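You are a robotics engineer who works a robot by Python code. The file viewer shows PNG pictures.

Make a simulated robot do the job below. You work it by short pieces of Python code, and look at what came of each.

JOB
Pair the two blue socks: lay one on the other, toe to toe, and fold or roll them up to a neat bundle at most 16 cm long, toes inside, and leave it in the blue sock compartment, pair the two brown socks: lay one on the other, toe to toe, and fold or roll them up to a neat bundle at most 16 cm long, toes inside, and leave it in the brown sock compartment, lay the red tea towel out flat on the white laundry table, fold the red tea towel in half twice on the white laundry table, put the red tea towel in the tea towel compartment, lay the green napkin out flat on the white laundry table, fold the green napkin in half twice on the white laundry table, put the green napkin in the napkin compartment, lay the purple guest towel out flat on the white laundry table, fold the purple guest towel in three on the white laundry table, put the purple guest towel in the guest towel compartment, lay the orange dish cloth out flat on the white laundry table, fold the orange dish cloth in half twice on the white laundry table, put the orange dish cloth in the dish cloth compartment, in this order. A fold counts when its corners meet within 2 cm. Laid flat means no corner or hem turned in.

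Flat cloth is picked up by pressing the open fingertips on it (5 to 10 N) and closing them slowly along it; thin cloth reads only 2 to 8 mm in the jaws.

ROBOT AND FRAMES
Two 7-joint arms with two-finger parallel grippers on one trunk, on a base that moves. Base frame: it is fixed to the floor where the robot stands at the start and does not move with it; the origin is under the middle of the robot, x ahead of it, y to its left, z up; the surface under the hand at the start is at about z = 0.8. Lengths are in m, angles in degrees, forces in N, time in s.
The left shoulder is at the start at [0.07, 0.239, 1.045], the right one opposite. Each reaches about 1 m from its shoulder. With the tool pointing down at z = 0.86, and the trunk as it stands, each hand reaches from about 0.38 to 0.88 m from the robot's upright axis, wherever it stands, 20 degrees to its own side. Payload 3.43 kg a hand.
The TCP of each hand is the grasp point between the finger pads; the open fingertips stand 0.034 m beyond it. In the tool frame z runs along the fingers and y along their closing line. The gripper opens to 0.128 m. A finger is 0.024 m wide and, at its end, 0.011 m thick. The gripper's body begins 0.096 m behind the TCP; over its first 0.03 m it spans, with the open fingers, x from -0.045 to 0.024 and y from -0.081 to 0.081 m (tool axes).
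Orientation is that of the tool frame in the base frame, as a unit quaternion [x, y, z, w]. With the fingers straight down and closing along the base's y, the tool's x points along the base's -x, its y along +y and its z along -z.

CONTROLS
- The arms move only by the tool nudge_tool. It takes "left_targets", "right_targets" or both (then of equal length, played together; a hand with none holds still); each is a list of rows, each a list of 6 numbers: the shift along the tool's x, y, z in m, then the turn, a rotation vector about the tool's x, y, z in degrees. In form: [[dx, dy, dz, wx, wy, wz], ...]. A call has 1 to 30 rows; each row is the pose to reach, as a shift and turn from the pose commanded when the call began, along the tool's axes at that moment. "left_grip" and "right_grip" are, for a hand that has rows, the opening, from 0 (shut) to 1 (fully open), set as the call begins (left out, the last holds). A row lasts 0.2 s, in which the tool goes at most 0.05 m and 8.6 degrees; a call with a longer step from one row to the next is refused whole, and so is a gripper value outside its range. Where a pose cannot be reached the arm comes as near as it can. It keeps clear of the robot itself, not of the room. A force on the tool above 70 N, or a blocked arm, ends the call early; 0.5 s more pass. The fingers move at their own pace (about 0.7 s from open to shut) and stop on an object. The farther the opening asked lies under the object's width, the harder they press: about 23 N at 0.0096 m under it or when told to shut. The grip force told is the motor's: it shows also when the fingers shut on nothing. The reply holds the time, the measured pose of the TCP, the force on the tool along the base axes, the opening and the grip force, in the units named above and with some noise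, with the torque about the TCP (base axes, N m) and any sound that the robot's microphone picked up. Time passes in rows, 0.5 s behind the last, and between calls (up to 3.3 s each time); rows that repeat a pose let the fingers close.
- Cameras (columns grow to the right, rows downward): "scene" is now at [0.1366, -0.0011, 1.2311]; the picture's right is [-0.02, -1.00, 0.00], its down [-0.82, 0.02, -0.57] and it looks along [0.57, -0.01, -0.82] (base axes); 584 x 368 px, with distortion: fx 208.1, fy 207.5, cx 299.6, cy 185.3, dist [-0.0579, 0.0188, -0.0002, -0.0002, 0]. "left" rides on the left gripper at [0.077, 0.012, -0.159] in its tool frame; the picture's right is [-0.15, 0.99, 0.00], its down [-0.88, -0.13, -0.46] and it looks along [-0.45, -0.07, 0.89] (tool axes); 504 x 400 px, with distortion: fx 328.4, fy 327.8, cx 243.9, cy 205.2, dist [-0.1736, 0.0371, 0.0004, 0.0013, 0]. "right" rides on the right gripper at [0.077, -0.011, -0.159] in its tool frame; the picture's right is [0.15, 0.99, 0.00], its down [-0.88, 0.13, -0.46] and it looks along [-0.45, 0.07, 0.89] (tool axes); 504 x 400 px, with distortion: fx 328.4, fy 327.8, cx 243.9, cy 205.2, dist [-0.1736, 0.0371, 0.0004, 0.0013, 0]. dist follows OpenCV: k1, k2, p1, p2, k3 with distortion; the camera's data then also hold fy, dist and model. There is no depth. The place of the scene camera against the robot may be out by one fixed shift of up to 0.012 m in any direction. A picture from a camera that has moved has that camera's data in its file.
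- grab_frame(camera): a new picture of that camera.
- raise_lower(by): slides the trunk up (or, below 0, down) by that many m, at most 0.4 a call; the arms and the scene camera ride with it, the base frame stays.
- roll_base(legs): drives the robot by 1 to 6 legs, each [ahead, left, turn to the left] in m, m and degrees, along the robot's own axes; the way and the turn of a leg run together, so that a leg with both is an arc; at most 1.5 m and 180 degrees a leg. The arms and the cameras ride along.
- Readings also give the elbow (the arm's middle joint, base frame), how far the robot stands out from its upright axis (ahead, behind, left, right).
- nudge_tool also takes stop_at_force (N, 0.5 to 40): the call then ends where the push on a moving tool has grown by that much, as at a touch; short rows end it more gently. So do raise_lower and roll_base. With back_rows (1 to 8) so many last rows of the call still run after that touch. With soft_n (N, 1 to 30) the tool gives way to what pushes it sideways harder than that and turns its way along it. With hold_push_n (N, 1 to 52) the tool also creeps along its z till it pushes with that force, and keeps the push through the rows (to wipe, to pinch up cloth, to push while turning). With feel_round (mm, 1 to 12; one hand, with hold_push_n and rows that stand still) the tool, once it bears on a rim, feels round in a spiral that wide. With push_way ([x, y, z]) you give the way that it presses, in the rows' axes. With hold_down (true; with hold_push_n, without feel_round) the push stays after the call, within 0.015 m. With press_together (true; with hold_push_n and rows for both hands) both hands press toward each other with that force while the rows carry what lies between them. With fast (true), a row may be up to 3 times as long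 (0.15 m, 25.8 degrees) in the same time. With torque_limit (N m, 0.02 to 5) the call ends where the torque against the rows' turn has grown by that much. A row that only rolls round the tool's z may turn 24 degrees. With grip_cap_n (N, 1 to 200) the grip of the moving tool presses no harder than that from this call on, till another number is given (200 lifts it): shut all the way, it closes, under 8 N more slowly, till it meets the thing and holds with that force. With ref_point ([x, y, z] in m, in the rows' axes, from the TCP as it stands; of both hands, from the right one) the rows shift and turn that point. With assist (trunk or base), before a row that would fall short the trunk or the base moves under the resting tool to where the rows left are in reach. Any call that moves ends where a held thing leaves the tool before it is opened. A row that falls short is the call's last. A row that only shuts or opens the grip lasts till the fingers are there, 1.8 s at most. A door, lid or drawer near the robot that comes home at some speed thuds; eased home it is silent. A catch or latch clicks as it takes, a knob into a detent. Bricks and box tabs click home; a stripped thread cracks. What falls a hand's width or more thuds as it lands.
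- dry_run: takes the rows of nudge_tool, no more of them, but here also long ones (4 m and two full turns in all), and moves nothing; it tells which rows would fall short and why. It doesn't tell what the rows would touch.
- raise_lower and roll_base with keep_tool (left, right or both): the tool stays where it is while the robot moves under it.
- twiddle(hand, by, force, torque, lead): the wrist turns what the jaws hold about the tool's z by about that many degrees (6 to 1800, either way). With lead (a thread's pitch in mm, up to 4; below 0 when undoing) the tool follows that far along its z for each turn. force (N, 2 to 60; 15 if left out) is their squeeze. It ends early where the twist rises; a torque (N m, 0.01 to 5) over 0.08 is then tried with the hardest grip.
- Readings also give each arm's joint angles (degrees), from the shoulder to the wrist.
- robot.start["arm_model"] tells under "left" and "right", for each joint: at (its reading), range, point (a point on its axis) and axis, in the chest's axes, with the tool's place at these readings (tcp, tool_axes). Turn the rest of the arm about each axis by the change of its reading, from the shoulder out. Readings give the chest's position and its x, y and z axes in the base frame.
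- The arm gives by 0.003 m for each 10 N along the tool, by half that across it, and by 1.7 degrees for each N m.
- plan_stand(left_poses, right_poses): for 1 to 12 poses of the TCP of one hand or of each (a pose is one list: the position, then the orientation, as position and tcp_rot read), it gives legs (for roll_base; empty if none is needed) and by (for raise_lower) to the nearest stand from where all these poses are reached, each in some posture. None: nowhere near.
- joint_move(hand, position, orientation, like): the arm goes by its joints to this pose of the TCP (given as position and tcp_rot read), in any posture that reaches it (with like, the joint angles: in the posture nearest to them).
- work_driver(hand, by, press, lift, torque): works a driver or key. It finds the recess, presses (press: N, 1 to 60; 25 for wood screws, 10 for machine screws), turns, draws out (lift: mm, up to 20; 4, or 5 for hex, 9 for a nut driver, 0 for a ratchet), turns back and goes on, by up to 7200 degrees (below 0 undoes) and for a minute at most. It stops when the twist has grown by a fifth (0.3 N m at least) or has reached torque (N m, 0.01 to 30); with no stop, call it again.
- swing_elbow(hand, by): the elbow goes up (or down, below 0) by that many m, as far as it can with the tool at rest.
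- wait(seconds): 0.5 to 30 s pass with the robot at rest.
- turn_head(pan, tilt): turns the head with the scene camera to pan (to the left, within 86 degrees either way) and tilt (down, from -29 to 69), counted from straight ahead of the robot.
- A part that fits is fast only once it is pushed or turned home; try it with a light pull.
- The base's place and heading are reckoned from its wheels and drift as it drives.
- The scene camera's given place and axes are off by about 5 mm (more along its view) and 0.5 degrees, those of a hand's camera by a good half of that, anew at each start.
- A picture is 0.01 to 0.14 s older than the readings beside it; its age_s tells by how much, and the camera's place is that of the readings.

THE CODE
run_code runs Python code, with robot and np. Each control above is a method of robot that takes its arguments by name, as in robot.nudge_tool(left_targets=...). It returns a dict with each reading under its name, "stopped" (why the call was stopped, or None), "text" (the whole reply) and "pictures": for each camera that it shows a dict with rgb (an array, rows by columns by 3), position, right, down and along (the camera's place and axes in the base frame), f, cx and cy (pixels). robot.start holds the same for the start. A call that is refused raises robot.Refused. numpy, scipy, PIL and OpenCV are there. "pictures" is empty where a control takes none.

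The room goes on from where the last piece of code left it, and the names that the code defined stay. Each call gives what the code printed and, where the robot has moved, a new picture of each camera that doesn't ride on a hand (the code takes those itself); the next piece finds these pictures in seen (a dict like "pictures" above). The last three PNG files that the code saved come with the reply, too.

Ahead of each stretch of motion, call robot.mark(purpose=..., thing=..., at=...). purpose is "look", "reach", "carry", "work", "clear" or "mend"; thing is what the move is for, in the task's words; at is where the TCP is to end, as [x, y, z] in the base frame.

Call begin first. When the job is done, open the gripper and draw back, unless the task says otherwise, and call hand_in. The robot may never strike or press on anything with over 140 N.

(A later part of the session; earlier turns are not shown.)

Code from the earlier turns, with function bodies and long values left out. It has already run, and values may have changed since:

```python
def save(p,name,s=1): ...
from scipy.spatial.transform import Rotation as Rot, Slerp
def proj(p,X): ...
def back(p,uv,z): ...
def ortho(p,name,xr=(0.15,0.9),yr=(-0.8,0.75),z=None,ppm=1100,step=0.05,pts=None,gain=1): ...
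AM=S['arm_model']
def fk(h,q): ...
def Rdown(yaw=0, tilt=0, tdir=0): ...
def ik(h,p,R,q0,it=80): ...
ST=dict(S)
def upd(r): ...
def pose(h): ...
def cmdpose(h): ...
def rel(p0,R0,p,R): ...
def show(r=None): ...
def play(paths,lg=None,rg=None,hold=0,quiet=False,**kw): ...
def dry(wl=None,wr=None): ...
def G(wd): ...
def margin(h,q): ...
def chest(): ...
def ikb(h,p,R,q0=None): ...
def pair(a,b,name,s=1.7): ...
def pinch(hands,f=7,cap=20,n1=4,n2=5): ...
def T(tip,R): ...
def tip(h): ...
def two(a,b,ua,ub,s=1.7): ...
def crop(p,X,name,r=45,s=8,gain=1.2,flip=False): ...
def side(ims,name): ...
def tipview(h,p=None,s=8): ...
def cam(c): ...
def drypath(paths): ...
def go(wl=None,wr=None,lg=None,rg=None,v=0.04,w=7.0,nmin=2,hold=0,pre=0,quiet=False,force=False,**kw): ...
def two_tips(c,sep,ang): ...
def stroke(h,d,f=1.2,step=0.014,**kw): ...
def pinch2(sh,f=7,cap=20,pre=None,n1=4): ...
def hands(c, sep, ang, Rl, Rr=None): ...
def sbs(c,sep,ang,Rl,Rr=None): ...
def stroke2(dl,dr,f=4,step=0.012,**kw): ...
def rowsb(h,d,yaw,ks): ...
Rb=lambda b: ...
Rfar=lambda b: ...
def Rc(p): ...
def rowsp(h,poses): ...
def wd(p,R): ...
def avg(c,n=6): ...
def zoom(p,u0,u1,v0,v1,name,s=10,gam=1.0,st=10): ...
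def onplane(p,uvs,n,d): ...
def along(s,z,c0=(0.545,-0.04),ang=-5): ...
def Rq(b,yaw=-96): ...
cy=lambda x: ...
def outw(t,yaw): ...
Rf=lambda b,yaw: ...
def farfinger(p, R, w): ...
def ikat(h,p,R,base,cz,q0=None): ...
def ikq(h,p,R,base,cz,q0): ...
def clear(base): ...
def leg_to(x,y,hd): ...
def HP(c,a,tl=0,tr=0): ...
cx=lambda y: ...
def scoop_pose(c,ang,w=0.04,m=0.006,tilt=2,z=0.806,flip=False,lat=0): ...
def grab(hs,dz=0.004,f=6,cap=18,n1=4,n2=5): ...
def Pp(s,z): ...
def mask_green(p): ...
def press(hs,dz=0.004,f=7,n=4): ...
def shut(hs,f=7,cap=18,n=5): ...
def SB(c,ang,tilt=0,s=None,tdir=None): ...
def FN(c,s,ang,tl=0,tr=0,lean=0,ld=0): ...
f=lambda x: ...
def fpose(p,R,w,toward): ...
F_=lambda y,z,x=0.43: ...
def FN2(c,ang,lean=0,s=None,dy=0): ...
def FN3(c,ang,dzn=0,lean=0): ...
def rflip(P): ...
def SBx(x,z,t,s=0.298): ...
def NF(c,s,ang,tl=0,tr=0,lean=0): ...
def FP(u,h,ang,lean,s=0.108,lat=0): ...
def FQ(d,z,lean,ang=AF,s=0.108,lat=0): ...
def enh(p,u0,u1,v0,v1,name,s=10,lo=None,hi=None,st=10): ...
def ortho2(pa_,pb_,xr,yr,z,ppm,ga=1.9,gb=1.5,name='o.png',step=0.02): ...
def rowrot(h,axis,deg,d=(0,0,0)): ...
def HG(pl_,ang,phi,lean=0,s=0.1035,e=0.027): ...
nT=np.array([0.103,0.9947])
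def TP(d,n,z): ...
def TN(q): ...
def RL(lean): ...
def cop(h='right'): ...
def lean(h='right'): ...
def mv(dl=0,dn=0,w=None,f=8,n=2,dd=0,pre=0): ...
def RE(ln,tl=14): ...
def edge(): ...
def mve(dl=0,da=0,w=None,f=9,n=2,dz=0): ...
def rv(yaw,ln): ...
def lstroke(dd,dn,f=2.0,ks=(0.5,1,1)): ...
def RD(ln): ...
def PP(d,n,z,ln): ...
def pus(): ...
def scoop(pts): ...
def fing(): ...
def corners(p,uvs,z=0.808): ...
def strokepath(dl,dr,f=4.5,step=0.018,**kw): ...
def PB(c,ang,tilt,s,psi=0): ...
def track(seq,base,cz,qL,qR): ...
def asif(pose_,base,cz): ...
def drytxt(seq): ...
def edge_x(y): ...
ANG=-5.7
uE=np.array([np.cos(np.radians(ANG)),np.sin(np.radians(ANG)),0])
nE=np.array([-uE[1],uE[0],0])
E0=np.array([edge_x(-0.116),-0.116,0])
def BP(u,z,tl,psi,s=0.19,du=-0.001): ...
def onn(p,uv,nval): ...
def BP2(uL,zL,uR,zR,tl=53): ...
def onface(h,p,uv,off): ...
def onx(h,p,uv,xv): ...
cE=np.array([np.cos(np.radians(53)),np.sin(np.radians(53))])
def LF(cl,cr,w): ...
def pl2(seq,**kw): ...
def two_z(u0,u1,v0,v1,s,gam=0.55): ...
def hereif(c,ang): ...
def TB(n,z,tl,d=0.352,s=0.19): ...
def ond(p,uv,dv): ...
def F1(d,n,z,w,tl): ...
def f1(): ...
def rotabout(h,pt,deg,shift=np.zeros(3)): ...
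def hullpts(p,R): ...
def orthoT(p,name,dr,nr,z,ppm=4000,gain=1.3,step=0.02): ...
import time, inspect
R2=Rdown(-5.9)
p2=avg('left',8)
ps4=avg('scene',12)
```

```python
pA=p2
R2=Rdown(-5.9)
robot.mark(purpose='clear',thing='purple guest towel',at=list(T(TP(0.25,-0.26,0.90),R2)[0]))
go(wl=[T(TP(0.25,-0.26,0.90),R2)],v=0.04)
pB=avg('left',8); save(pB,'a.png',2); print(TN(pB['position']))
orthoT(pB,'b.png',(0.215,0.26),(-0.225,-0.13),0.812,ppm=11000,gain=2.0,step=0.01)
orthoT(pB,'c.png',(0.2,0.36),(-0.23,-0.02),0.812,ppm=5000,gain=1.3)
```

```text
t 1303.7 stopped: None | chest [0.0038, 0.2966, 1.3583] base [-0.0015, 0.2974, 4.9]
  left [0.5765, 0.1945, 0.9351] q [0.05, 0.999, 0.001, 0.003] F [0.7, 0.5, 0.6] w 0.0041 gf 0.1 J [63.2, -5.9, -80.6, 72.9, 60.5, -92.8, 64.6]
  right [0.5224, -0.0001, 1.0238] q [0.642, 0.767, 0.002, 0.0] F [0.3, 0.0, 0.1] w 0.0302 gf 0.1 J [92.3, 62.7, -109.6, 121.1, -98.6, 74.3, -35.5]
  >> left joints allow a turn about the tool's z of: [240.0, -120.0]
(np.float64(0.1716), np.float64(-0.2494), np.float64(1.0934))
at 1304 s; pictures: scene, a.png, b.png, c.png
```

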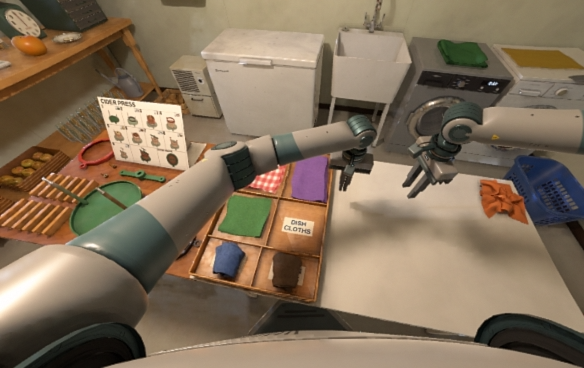

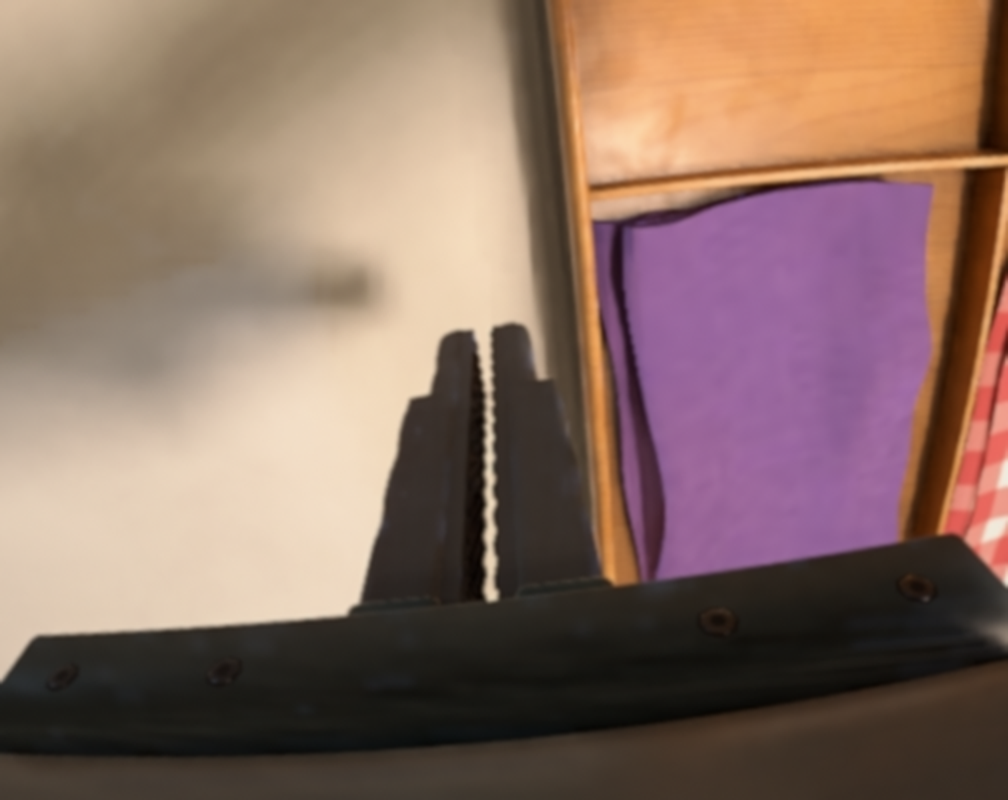

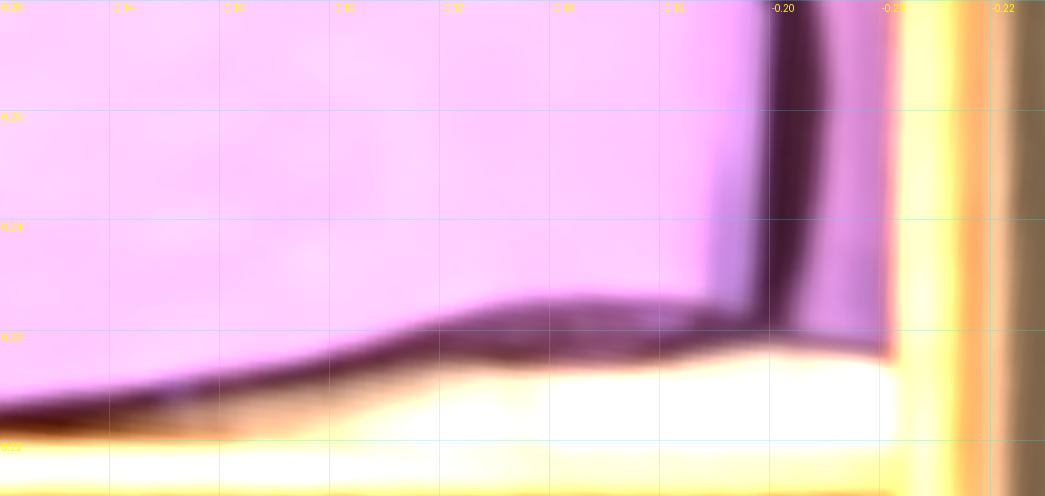

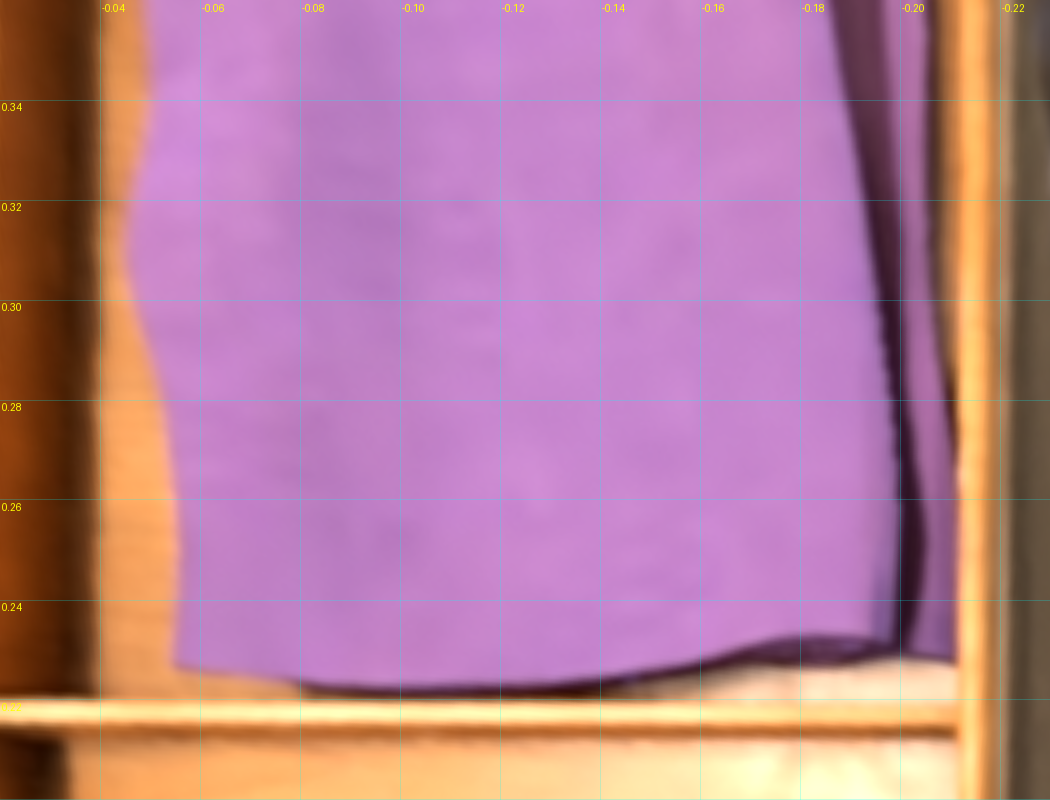

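```python
ps4=avg('scene',12)
zoom(ps4,275,340,145,210,'a.png',s=14,gam=0.8,st=5)
zoom(ps4,470,540,168,232,'b.png',s=14,gam=0.9,st=5)
pr=avg('right',6); save(pr,'c.png',2)
```

```text
at 1304 s; pictures: a.png, b.png, c.png
```

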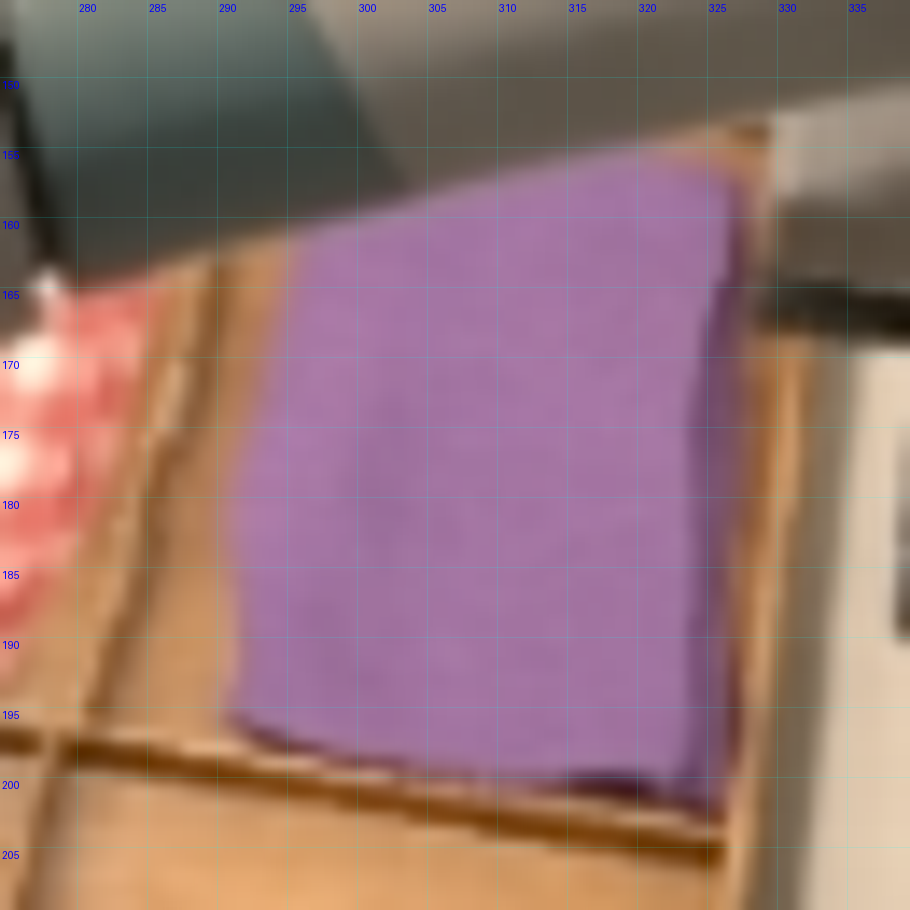

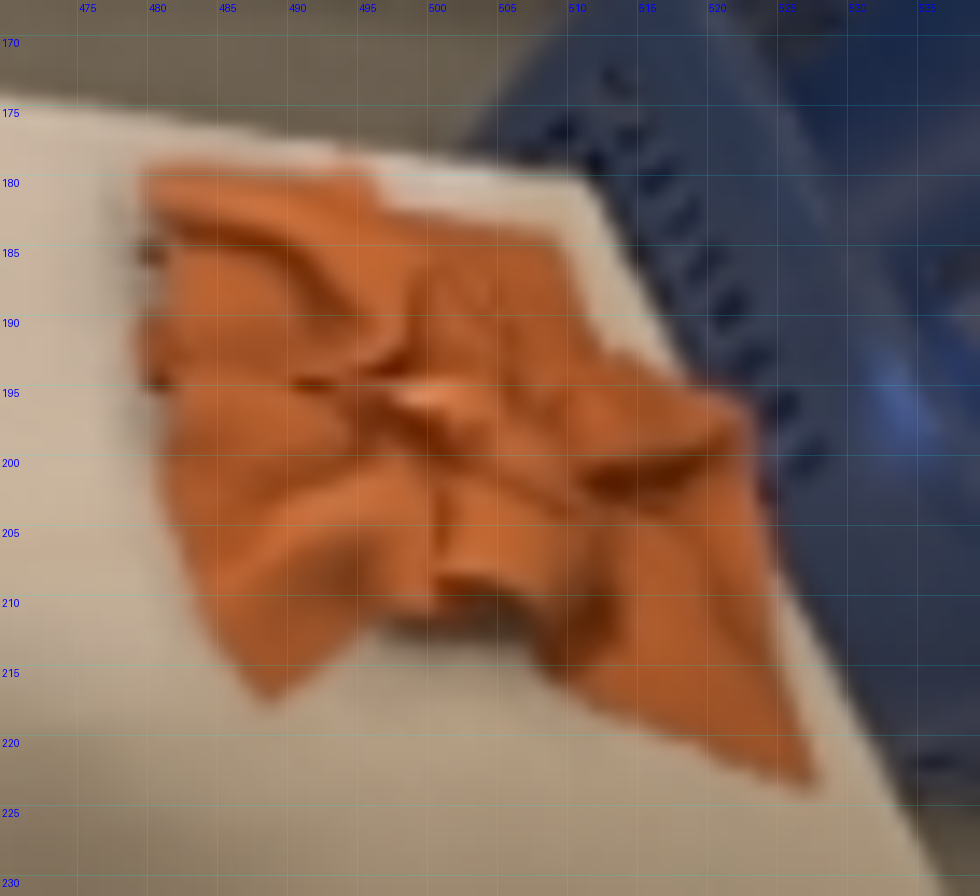

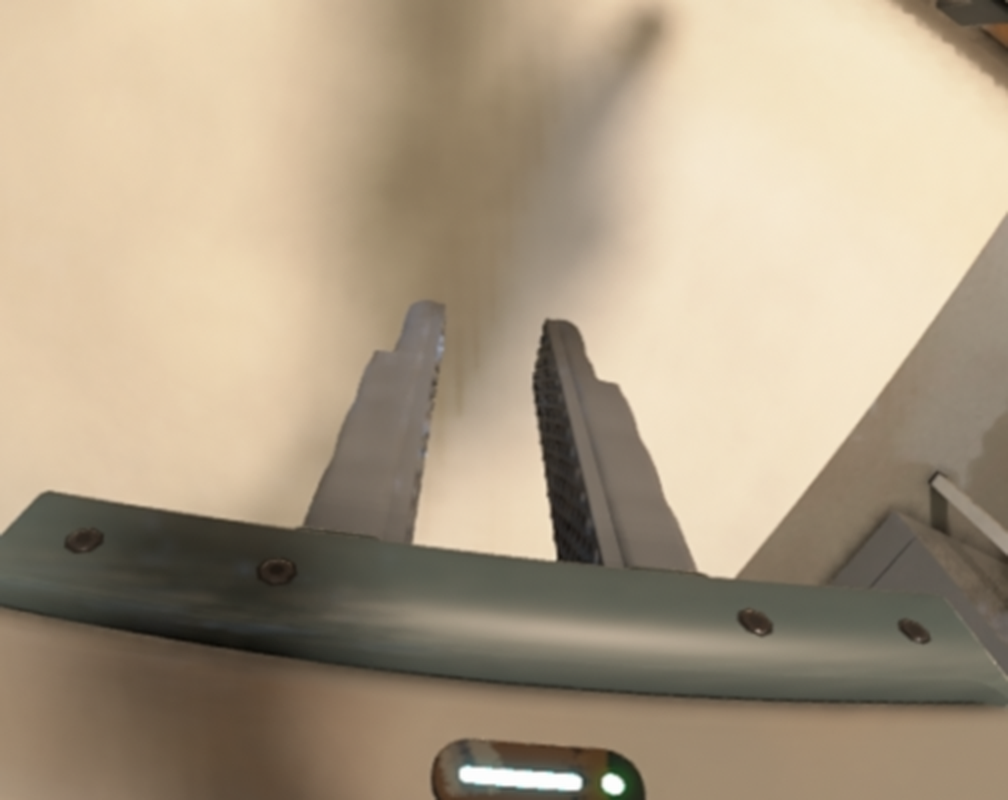

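```python
save(ps4,'a.png',2)
ortho(ps4,'b.png',(0.05,0.9),(-0.7,0.3),0.802,ppm=1000,step=0.1)
for c in [(-0.087,-0.141,-6.8),(-0.087,-0.25,-6.8),(-0.10,-0.25,-6),(-0.12,-0.25,-6),(-0.12,-0.3,-6),(-0.15,-0.3,-6),(-0.10,-0.2,-15),(-0.10,-0.25,-15),(-0.10,-0.2,-25),(-0.13,-0.25,-20)]:
    print(c,clear(c))
print(ST.get('stands out'), {k:v for k,v in ST.items() if 'out' in k or 'base' in k or 'head' in k})
```

```text
(-0.087, -0.141, -6.8) 0.09406003356936098
(-0.087, -0.25, -6.8) 0.007460840543941652
(-0.1, -0.25, -6) 0.016402595494734332
(-0.12, -0.25, -6) 0.028768853743871402
(-0.12, -0.3, -6) -0.005799817353283586
(-0.15, -0.3, -6) 0.024035839334342113
(-0.1, -0.2, -15) 0.04482172080041767
(-0.1, -0.25, -15) 0.0032452738632317226
(-0.1, -0.2, -25) 0.04223150050886437
(-0.13, -0.25, -20) 0.041517961615108366
[0.612, 0.299, 0.302, 0.688] {'robot x, y, heading': [-0.0015, 0.2974, 4.9], 'stands out': [0.612, 0.299, 0.302, 0.688], 'head pan, tilt': [-1.1, 55.1], "left joints allow a turn about the tool's z of": [240.0, -120.0], "right joints allow a turn about the tool's z of": [210.0, -130.0]}
at 1304 s; pictures: a.png, b.png
```

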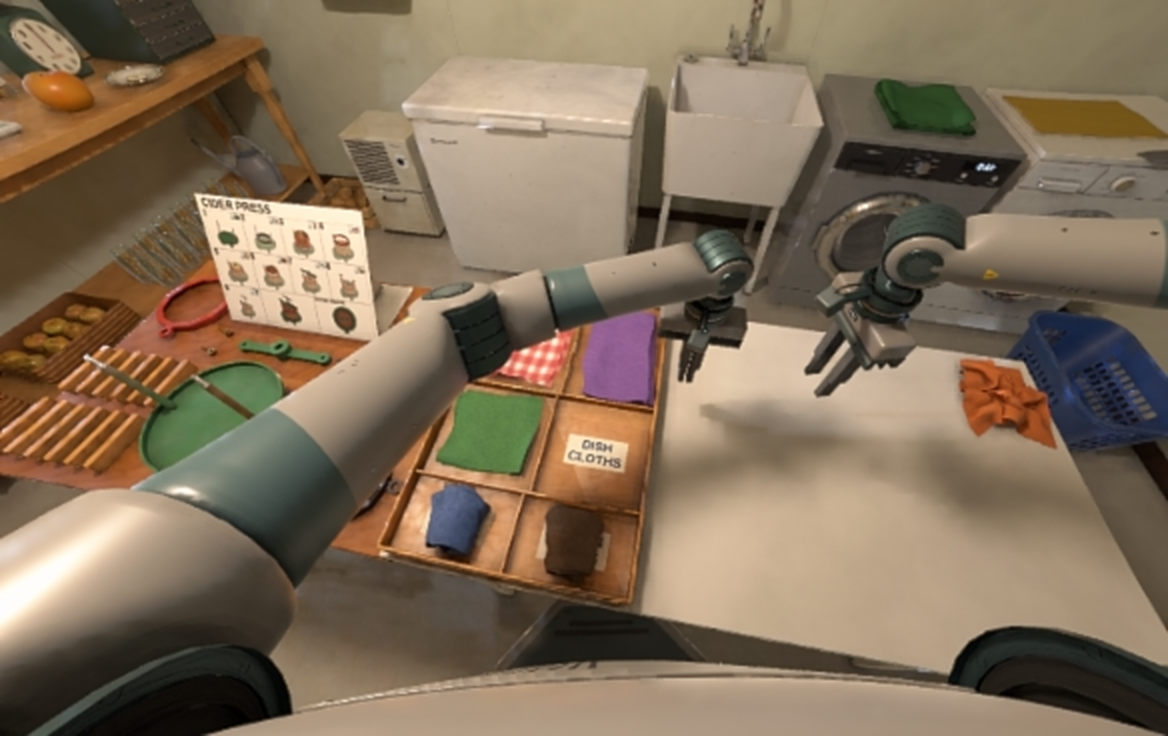

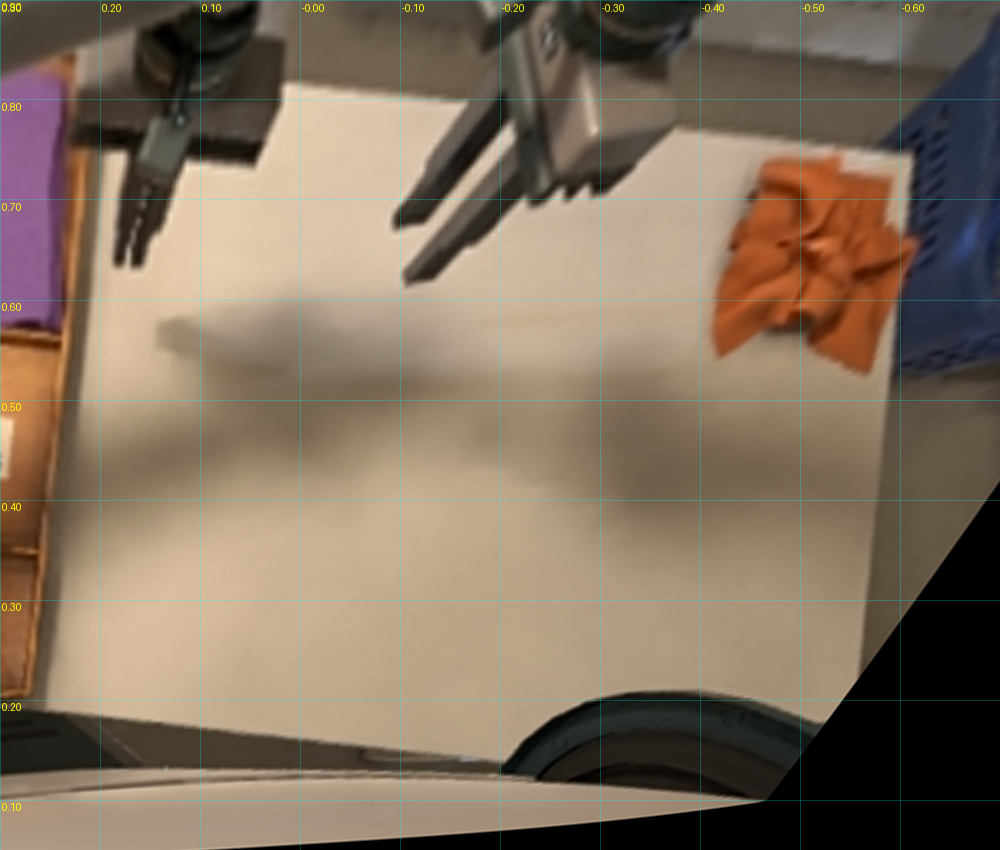

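```python
am=robot.start['arm_model']
for h in ('left','right'):
    print(h,[ (j['range']) for j in (am[h]['joints'] if 'joints' in am[h] else [])], am[h].keys())
print(cE, ST['trunk travel left (down, up)'])
L,Rr=BP(-0.007,0.83,53,-12); print(np.round(L[1],3),L[0],Rr[0])
```

```text
left [] dict_keys(['at', 'range', 'point', 'axis', 'slides', 'tcp', 'tool_axes'])
right [] dict_keys(['at', 'range', 'point', 'axis', 'slides', 'tcp', 'tool_axes'])
[0.6018 0.7986] [-0.839, 0.101]
[[ 0.262  0.599  0.757]
 [ 0.957 -0.06  -0.284]
 [-0.125  0.799 -0.589]] [ 0.1241 -0.011   0.85  ] [ 0.1073 -0.2003  0.85  ]
at 1304 s; pictures: none, as the robot has not moved
```

```python
for h in ('left','right'):
    print(h,AM[h]['range']); q=ST[h+'_joint angles']; p_,R_,pts,axs=fk(h,q); print(np.round(pts,3), np.round(p_,3))
def HP(u,v,z,tl,psi=0,side=1):
    "one hand: tip at table coords (u along the depth, v along the edge to the left); side=+1 camera toward +v"
    R=Rdown(ANG-90*side,tl,ANG)
    if psi: R=R@Rot.from_euler('y',psi*side,degrees=True).as_matrix()
    return T(E0+uE*u+nE*v+[0,0,z],R)
rng=np.random.default_rng(0)
def best(h,P,base,cz,n=12):
    rg=np.array(AM[h]['range']); out=[]
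    A=Rot.from_euler('z',base[2],degrees=True).as_matrix(); c=np.array([base[0]+0.004,base[1],cz])
    for k in range(n):
        q0=np.array(ST[h+'_joint angles'])+rng.normal(0,35,7)*(k>0)
        q,e=ik(h,A.T@(P[0]-c),A.T@P[1],q0,it=60)
        if e<0.002: out.append((round(margin(h,q),1),np.round(q).astype(int).tolist()))
    out.sort(reverse=True); return out[:1]
base=(-0.3235,-0.135,0)
for cz in (1.355,1.25):
  for h,v in (('left',0.06),('right',-0.06)):
    for side in (1,-1):
        for psi in (-12,0,12):
            print(cz,h,side,psi,best(h,HP(-0.007,v,0.82,53,psi,side),base,cz,8),best(h,HP(0.15,v,0.82,-25,psi,side),base,cz,8))
```

```text
left [[-66.0, 170.0], [-23.0, 147.0], [-147.0, 147.0], [2.0, 144.0], [-164.0, 164.0], [-115.0, 115.0], [-172.0, 172.0]]
[[ 0.065  0.163  0.001]
 [ 0.065  0.239  0.001]
 [ 0.18   0.226 -0.056]
 [ 0.446  0.163 -0.183]
 [ 0.5    0.065 -0.194]
 [ 0.556 -0.157 -0.182]
 [ 0.557 -0.157 -0.237]] [ 0.559 -0.157 -0.418]
right [[-66.0, 170.0], [-23.0, 147.0], [-147.0, 147.0], [2.0, 144.0], [-164.0, 164.0], [-115.0, 115.0], [-172.0, 172.0]]
[[ 0.065 -0.164  0.001]
 [ 0.065 -0.24   0.001]
 [ 0.124 -0.354  0.003]
 [ 0.289 -0.606 -0.   ]
 [ 0.369 -0.535 -0.033]
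 [ 0.482 -0.345 -0.094]
 [ 0.483 -0.345 -0.149]] [ 0.484 -0.345 -0.33 ]
1.355 left 1 -12 [(5.2, [66, 23, -142, 122, -21, -86, 42])] [(28.9, [67, 6, -94, 36, 103, -86, -65])]
1.355 left 1 0 [(22.5, [44, 29, -112, 121, -20, -92, 14])] [(22.0, [69, -1, -101, 31, 99, -89, -64])]
1.355 left 1 12 [(16.2, [24, 24, -87, 117, -29, -99, -7])] [(12.8, [67, -10, -98, 19, 86, -95, -67])]
1.355 left -1 -12 [(21.6, [-3, 30, -49, 122, -19, -54, 144])] [(28.8, [67, 6, -93, 36, 103, -86, 115])]
1.355 left -1 0 [(22.8, [-3, 23, -52, 121, -31, -68, 146])] [(22.3, [66, -1, -89, 31, 88, -93, 116])]
1.355 left -1 12 [(24.0, [-1, 16, -57, 117, -41, -81, 148])] [(12.8, [64, -10, -78, 19, 65, -99, 112])]
1.355 right 1 -12 [(2.7, [65, -5, -137, 109, -153, 112, 59])] [(16.8, [66, -6, -94, 26, -93, 96, -53])]
1.355 right 1 0 [(1.4, [69, -5, -146, 116, -162, 106, 65])] [(27.1, [68, 4, -98, 41, -80, 86, -49])]
1.355 right 1 12 [] [(34.8, [68, 12, -98, 49, -72, 77, -50])]
1.355 right -1 -12 [(5.1, [22, 12, -85, 109, -31, -110, -4])] [(16.8, [67, -6, -94, 26, -93, 95, 127])]
1.355 right -1 0 [(11.7, [32, 20, -99, 116, -23, -103, 9])] [(25.6, [74, 3, -115, 40, -63, 80, 129])]
1.355 right -1 12 [(24.1, [34, 27, -102, 120, -25, -89, 12])] [(33.8, [72, 11, -110, 49, -61, 73, 128])]
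1.25 left 1 -12 [(6.0, [75, 25, -139, 138, -13, -92, 37])] [(31.9, [81, 12, -108, 54, 119, -83, -57])]
1.25 left 1 0 [(7.6, [76, 14, -138, 136, 3, -107, 44])] [(19.3, [77, 7, -96, 50, 100, -96, -52])]
1.25 left 1 12 [(5.5, [-23, -17, -26, 132, 138, 62, 98])] [(21.4, [83, -2, -116, 45, 110, -94, -54])]
1.25 left -1 -12 [(6.0, [16, 37, -66, 138, -14, -75, 155])] [(30.3, [80, 12, -104, 54, 116, -85, 124])]
1.25 left -1 0 [(7.6, [23, 30, -77, 136, -21, -96, 160])] [(26.2, [82, 6, -110, 50, 113, -89, 126])]
1.25 left -1 12 [(10.3, [15, 19, -69, 132, -33, -105, 148])] [(13.8, [77, 0, -99, 46, 94, -101, 128])]
1.25 right 1 -12 [(6.4, [84, -14, -140, 123, -133, 109, 74])] [(23.5, [83, 1, -116, 48, -65, 92, -43])]
1.25 right 1 0 [(0.2, [77, -1, -136, 130, -157, 115, 61])] [(29.6, [85, 8, -117, 56, -58, 81, -44])]
1.25 right 1 12 [] [(38.2, [82, 16, -109, 63, -59, 75, -44])]
1.25 right -1 -12 [(6.6, [85, -15, -140, 123, -132, 107, -105])] [(22.4, [85, -1, -121, 48, -60, 89, 136])]
1.25 right -1 0 [(1.5, [86, -12, -145, 130, -147, 107, -103])] [(28.2, [80, 10, -105, 56, -69, 87, 139])]
1.25 right -1 12 [(0.0, [45, 26, -104, 135, 164, 104, -169])] [(34.4, [84, 16, -113, 63, -56, 74, 135])]
at 1304 s; pictures: none, as the robot has not moved
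```

```python
S1=(-0.07,-0.17,-20); SBk=(-0.326,-0.135,-5.7)
print(clear(S1),clear((-0.08,-0.17,-20)),clear((-0.075,-0.16,-22)))
qm=np.array([67,10,-91,65,71,-76,-44.])
for nm,pl_,pr_,ang in (('start',(0.562,-0.428,0.805),(0.545,-0.56,0.805),-8),('mid',(0.42,-0.2,0.805),(0.40,-0.42,0.805),-6),('end',(0.31,-0.07,0.805),(0.285,-0.31,0.805),-5.7)):
    L=T(pl_,Rdown(ang-90)); Rr=T(pr_,Rdown(ang+90))
    for cz in (1.355,1.3):
        print(nm,cz,ikat('left',*L,S1,cz,qm),ikat('right',*Rr,S1,cz,qm))
b=ST['robot x, y, heading']
Pm=(np.array([0.56,-0.06,1.0]),Rdown(4.9+100))
print(ikat('right',*Pm,b,1.355,qm))
for k in np.linspace(0,1,6): print(np.round(clear(np.array(b)*(1-k)+np.array(S1)*k),3),end=' ')
```

```text
0.05020423184302546 0.054302364196572084 0.05814263822570697
start 1.355 ([65, 0, -89, 49, 70, -75, -27], np.float64(0.0001), 22.7) ([66, 18, -90, 57, 75, -72, -61], np.float64(0.0), 41.1)
start 1.3 ([68, 3, -88, 57, 71, -80, -23], np.float64(0.0), 25.5) ([70, 21, -89, 64, 76, -77, -58], np.float64(0.0), 38.5)
mid 1.355 ([58, 34, -94, 110, 57, -79, 3], np.float64(0.0), 34.5) ([62, 24, -96, 97, 63, -77, -27], np.float64(0.0003), 38.1)
mid 1.3 ([62, 36, -92, 115, 62, -84, 5], np.float64(0.0), 28.9) ([66, 26, -94, 102, 66, -81, -25], np.float64(0.0), 33.6)
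end 1.355 ([49, 50, -99, 132, 43, -80, 13], np.float64(0.0002), 11.7) ([57, 18, -101, 114, 53, -85, -4], np.float64(0.0), 30.0)
end 1.3 ([54, 52, -97, 139, 49, -85, 15], np.float64(0.0005), 5.0) ([61, 18, -98, 120, 58, -89, -1], np.float64(0.0001), 24.3)
([74, 65, -88, 109, 79, -80, -55], np.float64(0.0), 34.7)
0.123 0.197 0.265 0.199 0.131 0.05
at 1304 s; pictures: none, as the robot has not moved
```

```python
robot.mark(purpose='reach',thing='orange dish cloth',at=[0.562,-0.428,0.84])
go(wl=[T((0.60,0.26,0.925),Rdown(-30)),T((0.66,0.40,0.93),Rdown(-80))],lg=G(0.012),v=0.045,w=8)
pl=avg('left',5); save(pl,'a.png',2)
b=ST['robot x, y, heading']
Pm=(np.array([0.62,0.04,1.0]),Rdown(4.9+100))
q,e,m=ikq('right',*Pm,b,1.355,qm); print(q,e,m)
r=robot.joint_move(hand='right',position=[float(x) for x in Pm[0]],orientation=[float(x) for x in Rot.from_matrix(Pm[1]).as_quat()],like=[float(x) for x in q]); upd(r); show(r)
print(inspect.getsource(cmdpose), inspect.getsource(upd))
```

```text
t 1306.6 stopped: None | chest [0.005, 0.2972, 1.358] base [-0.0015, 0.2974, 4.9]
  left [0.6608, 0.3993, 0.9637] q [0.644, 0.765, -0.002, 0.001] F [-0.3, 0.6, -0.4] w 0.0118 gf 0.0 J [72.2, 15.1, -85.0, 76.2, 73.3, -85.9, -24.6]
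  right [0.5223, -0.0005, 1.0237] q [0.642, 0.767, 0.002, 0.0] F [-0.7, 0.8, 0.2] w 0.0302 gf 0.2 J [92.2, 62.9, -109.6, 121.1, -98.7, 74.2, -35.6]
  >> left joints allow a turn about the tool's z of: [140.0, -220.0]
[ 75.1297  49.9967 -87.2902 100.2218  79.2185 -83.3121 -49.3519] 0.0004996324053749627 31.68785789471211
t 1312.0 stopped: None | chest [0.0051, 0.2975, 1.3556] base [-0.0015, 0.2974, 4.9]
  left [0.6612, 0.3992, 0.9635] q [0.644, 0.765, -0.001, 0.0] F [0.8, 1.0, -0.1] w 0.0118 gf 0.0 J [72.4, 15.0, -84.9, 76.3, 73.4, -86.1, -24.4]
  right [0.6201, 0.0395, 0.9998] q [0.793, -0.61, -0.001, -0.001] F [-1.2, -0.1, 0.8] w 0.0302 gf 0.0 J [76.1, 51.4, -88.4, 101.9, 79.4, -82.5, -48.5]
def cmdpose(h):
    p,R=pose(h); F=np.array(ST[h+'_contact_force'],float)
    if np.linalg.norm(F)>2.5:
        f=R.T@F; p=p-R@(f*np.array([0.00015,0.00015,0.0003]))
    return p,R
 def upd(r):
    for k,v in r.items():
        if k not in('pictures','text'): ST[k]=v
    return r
at 1312 s; pictures: scene, a.png
```

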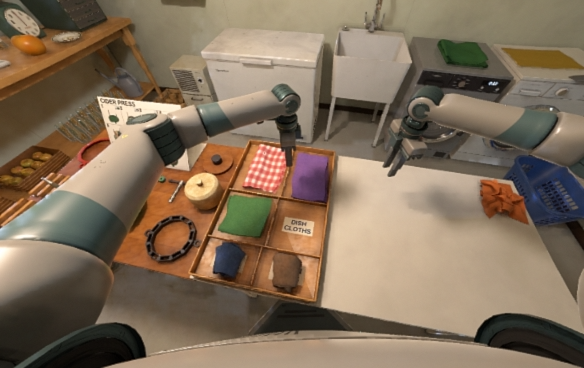

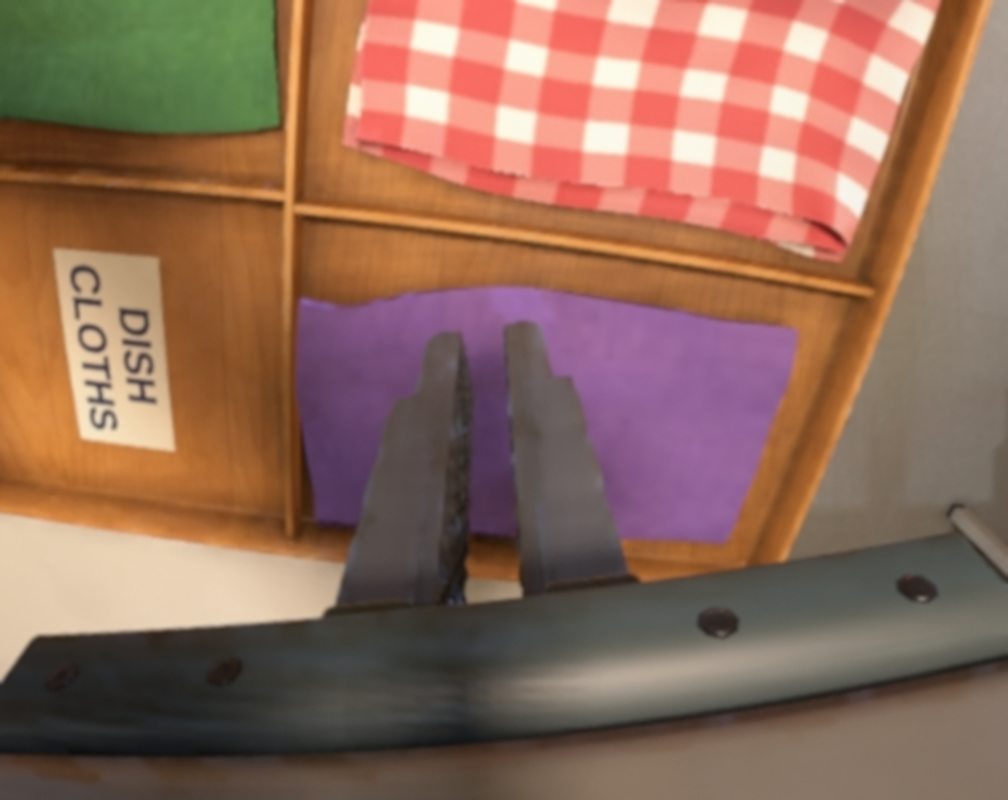

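```python
robot.mark(purpose='reach',thing='orange dish cloth',at=[0.562,-0.428,0.84])
r=upd(robot.roll_base(legs=[leg_to(*S1)])); show(r)
ps=avg('scene',8); pl=avg('left',5); pr=avg('right',5)
ortho(ps,'a.png',(0.45,0.85),(-0.68,-0.3),0.803,ppm=2400,step=0.05); save(pl,'b.png',2); save(pr,'c.png',2)
```

```text
t 1315.4 stopped: None | chest [-0.0609, -0.1819, 1.3573] base [-0.0668, -0.1769, -20.5]
  left [0.5727, -0.3761, 0.9629] q [0.798, 0.602, -0.002, 0.0] F [0.0, -0.2, 0.1] w 0.0118 gf 0.1 J [72.4, 15.0, -84.9, 76.3, 73.4, -86.1, -24.4]
  right [0.3794, -0.6825, 1.0002] q [-0.637, 0.771, 0.001, 0.002] F [-0.6, -0.4, -0.3] w 0.0302 gf 0.0 J [76.1, 51.5, -88.4, 101.9, 79.4, -82.5, -48.6]
at 1315 s; pictures: scene, a.png, b.png, c.png
```

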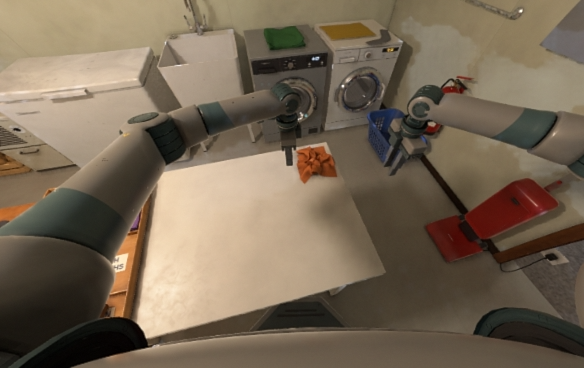

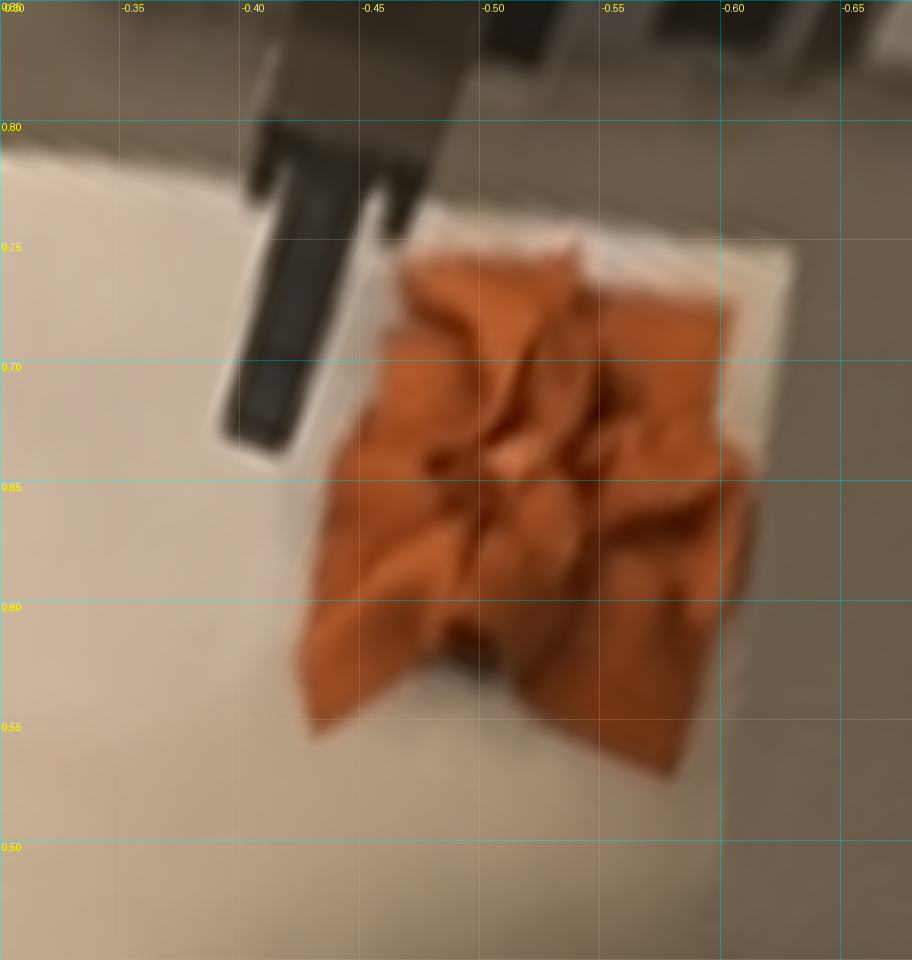

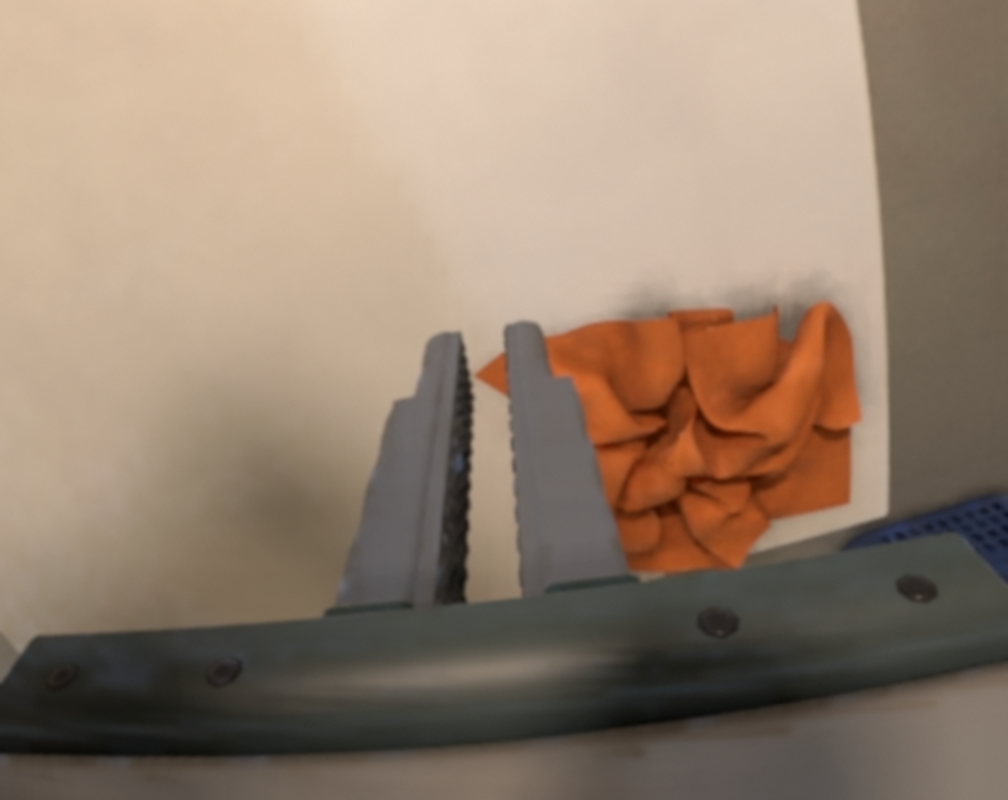

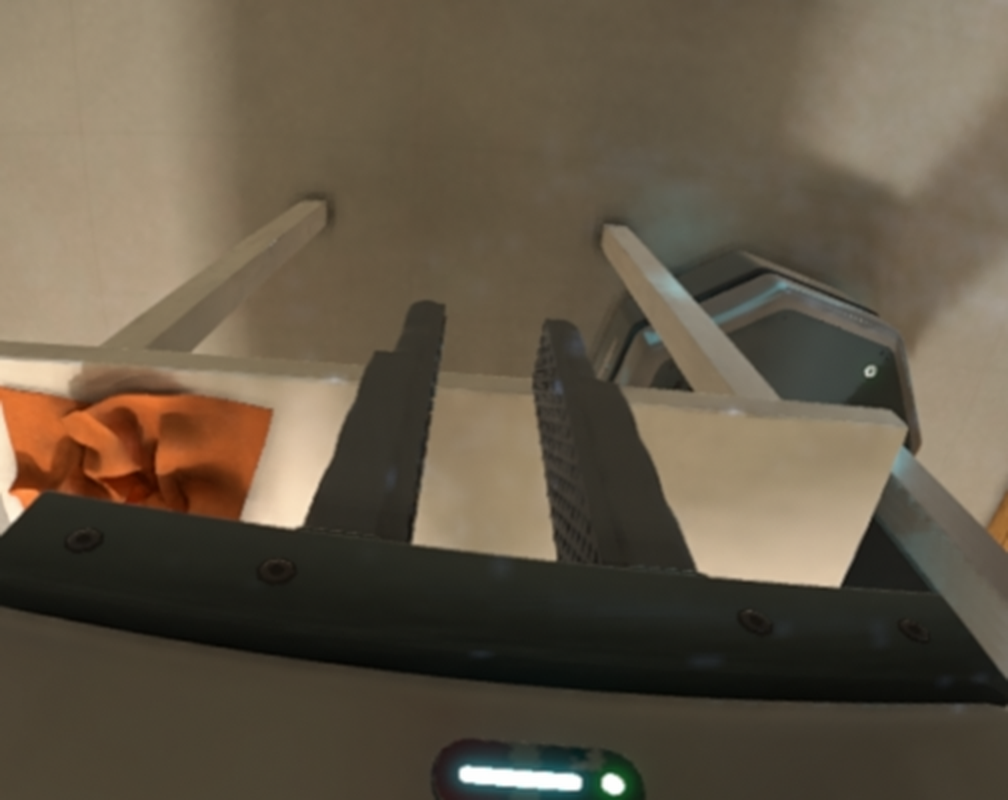

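```python
pl=avg('left',10); pr=avg('right',10)
zoom(pl,230,450,135,300,'a.png',s=6,gam=0.8,st=20)
zoom(pr,0,150,180,270,'b.png',s=8,gam=0.8,st=20)
print(back(pl,[(238,187.5)],0.803),back(pr,[(136,204.5)],0.803))
```

```text
[[ 0.544  -0.4276  0.803 ]] [[ 0.5208 -0.5798  0.803 ]]
at 1315 s; pictures: a.png, b.png
```

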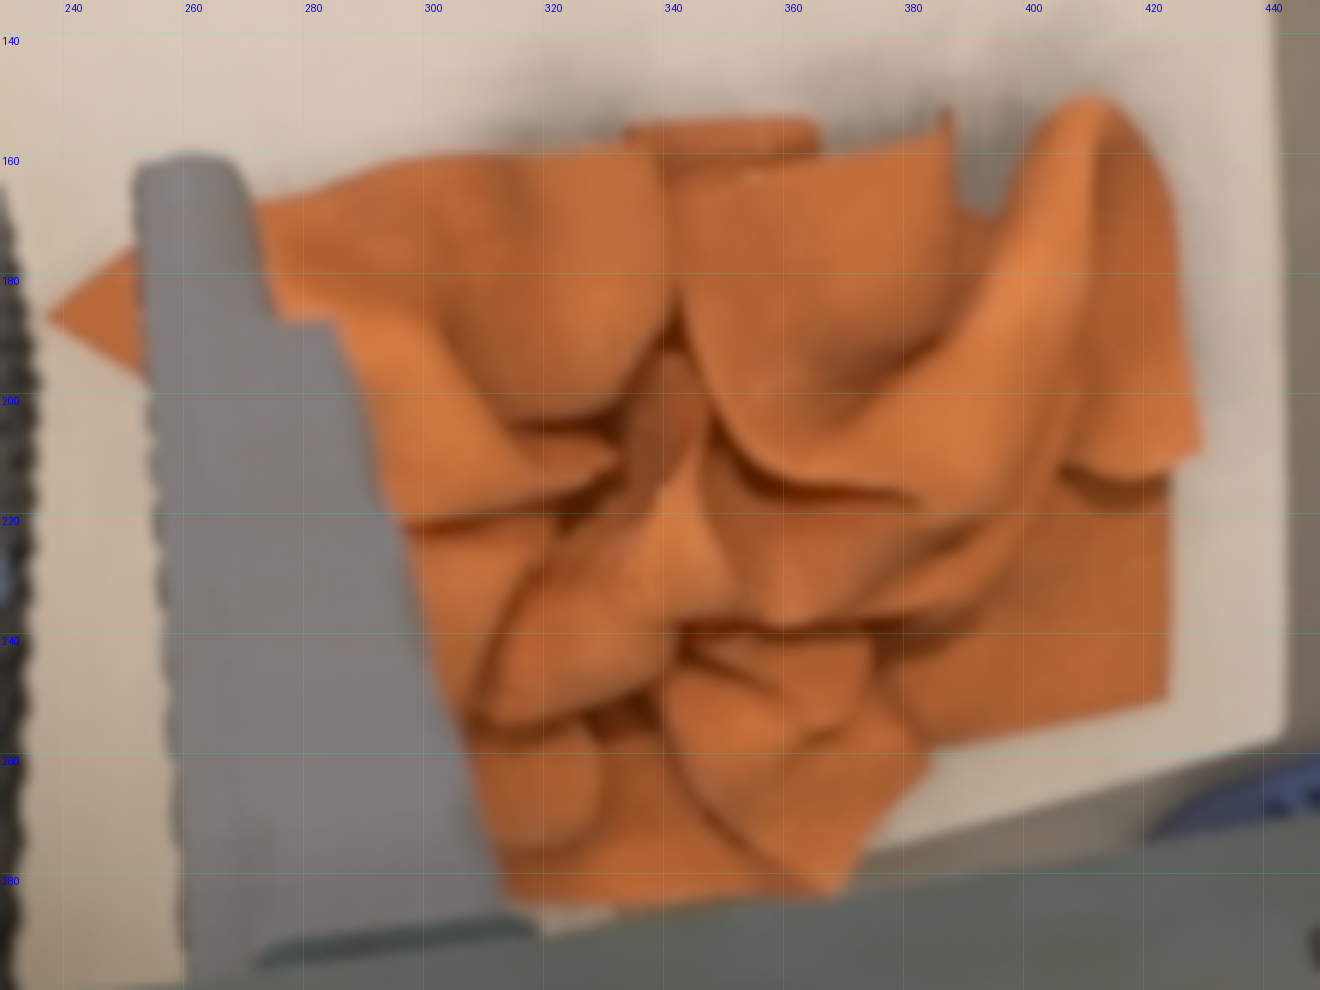

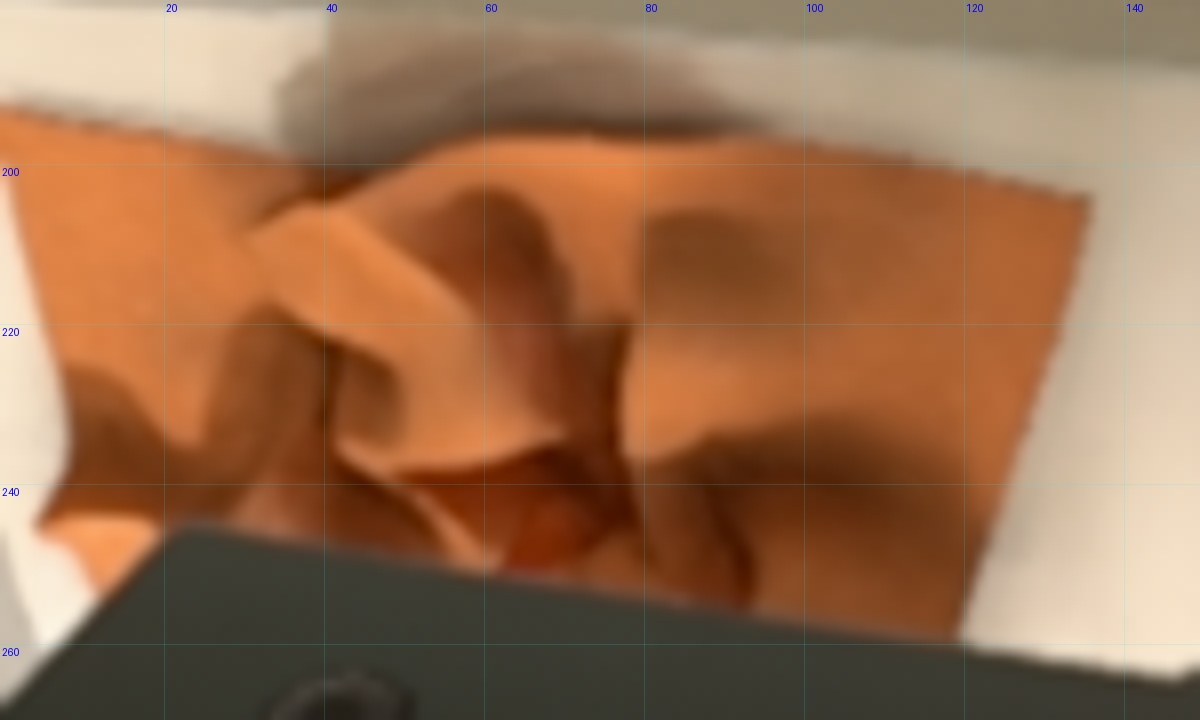

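```python
cL=np.array([0.563,-0.437]); cR=np.array([0.543,-0.568]); RL=Rdown(-100); RR=Rdown(80)
robot.mark(purpose='reach',thing='orange dish cloth',at=[0.563,-0.437,0.838])
go(wl=[T((0.56,-0.41,0.90),RL),T((cL[0]-0.01,cL[1],0.865),RL)],wr=[T((0.49,-0.60,0.92),RR),T((cR[0]-0.01,cR[1],0.865),RR)],rg=G(0.012),v=0.04)
pl=avg('left',6); pr=avg('right',6)
ortho(pl,'a.png',(0.48,0.78),(-0.64,-0.36),0.803,ppm=3000,step=0.02,pts=[(*cL,0.803),(*cR,0.803)]); ortho(pr,'b.png',(0.48,0.78),(-0.64,-0.36),0.803,ppm=3000,step=0.02,pts=[(*cL,0.803),(*cR,0.803)])
```

```text
t 1317.4 stopped: None | chest [-0.0598, -0.1811, 1.3552] base [-0.0667, -0.1768, -20.5]
  left [0.5525, -0.4355, 0.8987] q [0.767, 0.642, 0.0, 0.0] F [-0.2, 0.3, -0.2] w 0.0118 gf 0.1 J [67.9, 5.0, -86.0, 63.4, 69.2, -81.8, -20.6]
  right [0.5345, -0.5664, 0.8981] q [-0.644, 0.765, 0.0, 0.0] F [0.9, -0.4, -0.7] w 0.0115 gf 0.0 J [70.8, 23.1, -90.1, 70.1, 75.5, -77.0, -51.8]
  >> left joints allow a turn about the tool's z of: [150.0, -220.0] / right joints allow a turn about the tool's z of: [230.0, -120.0]
at 1317 s; pictures: scene, a.png, b.png
```

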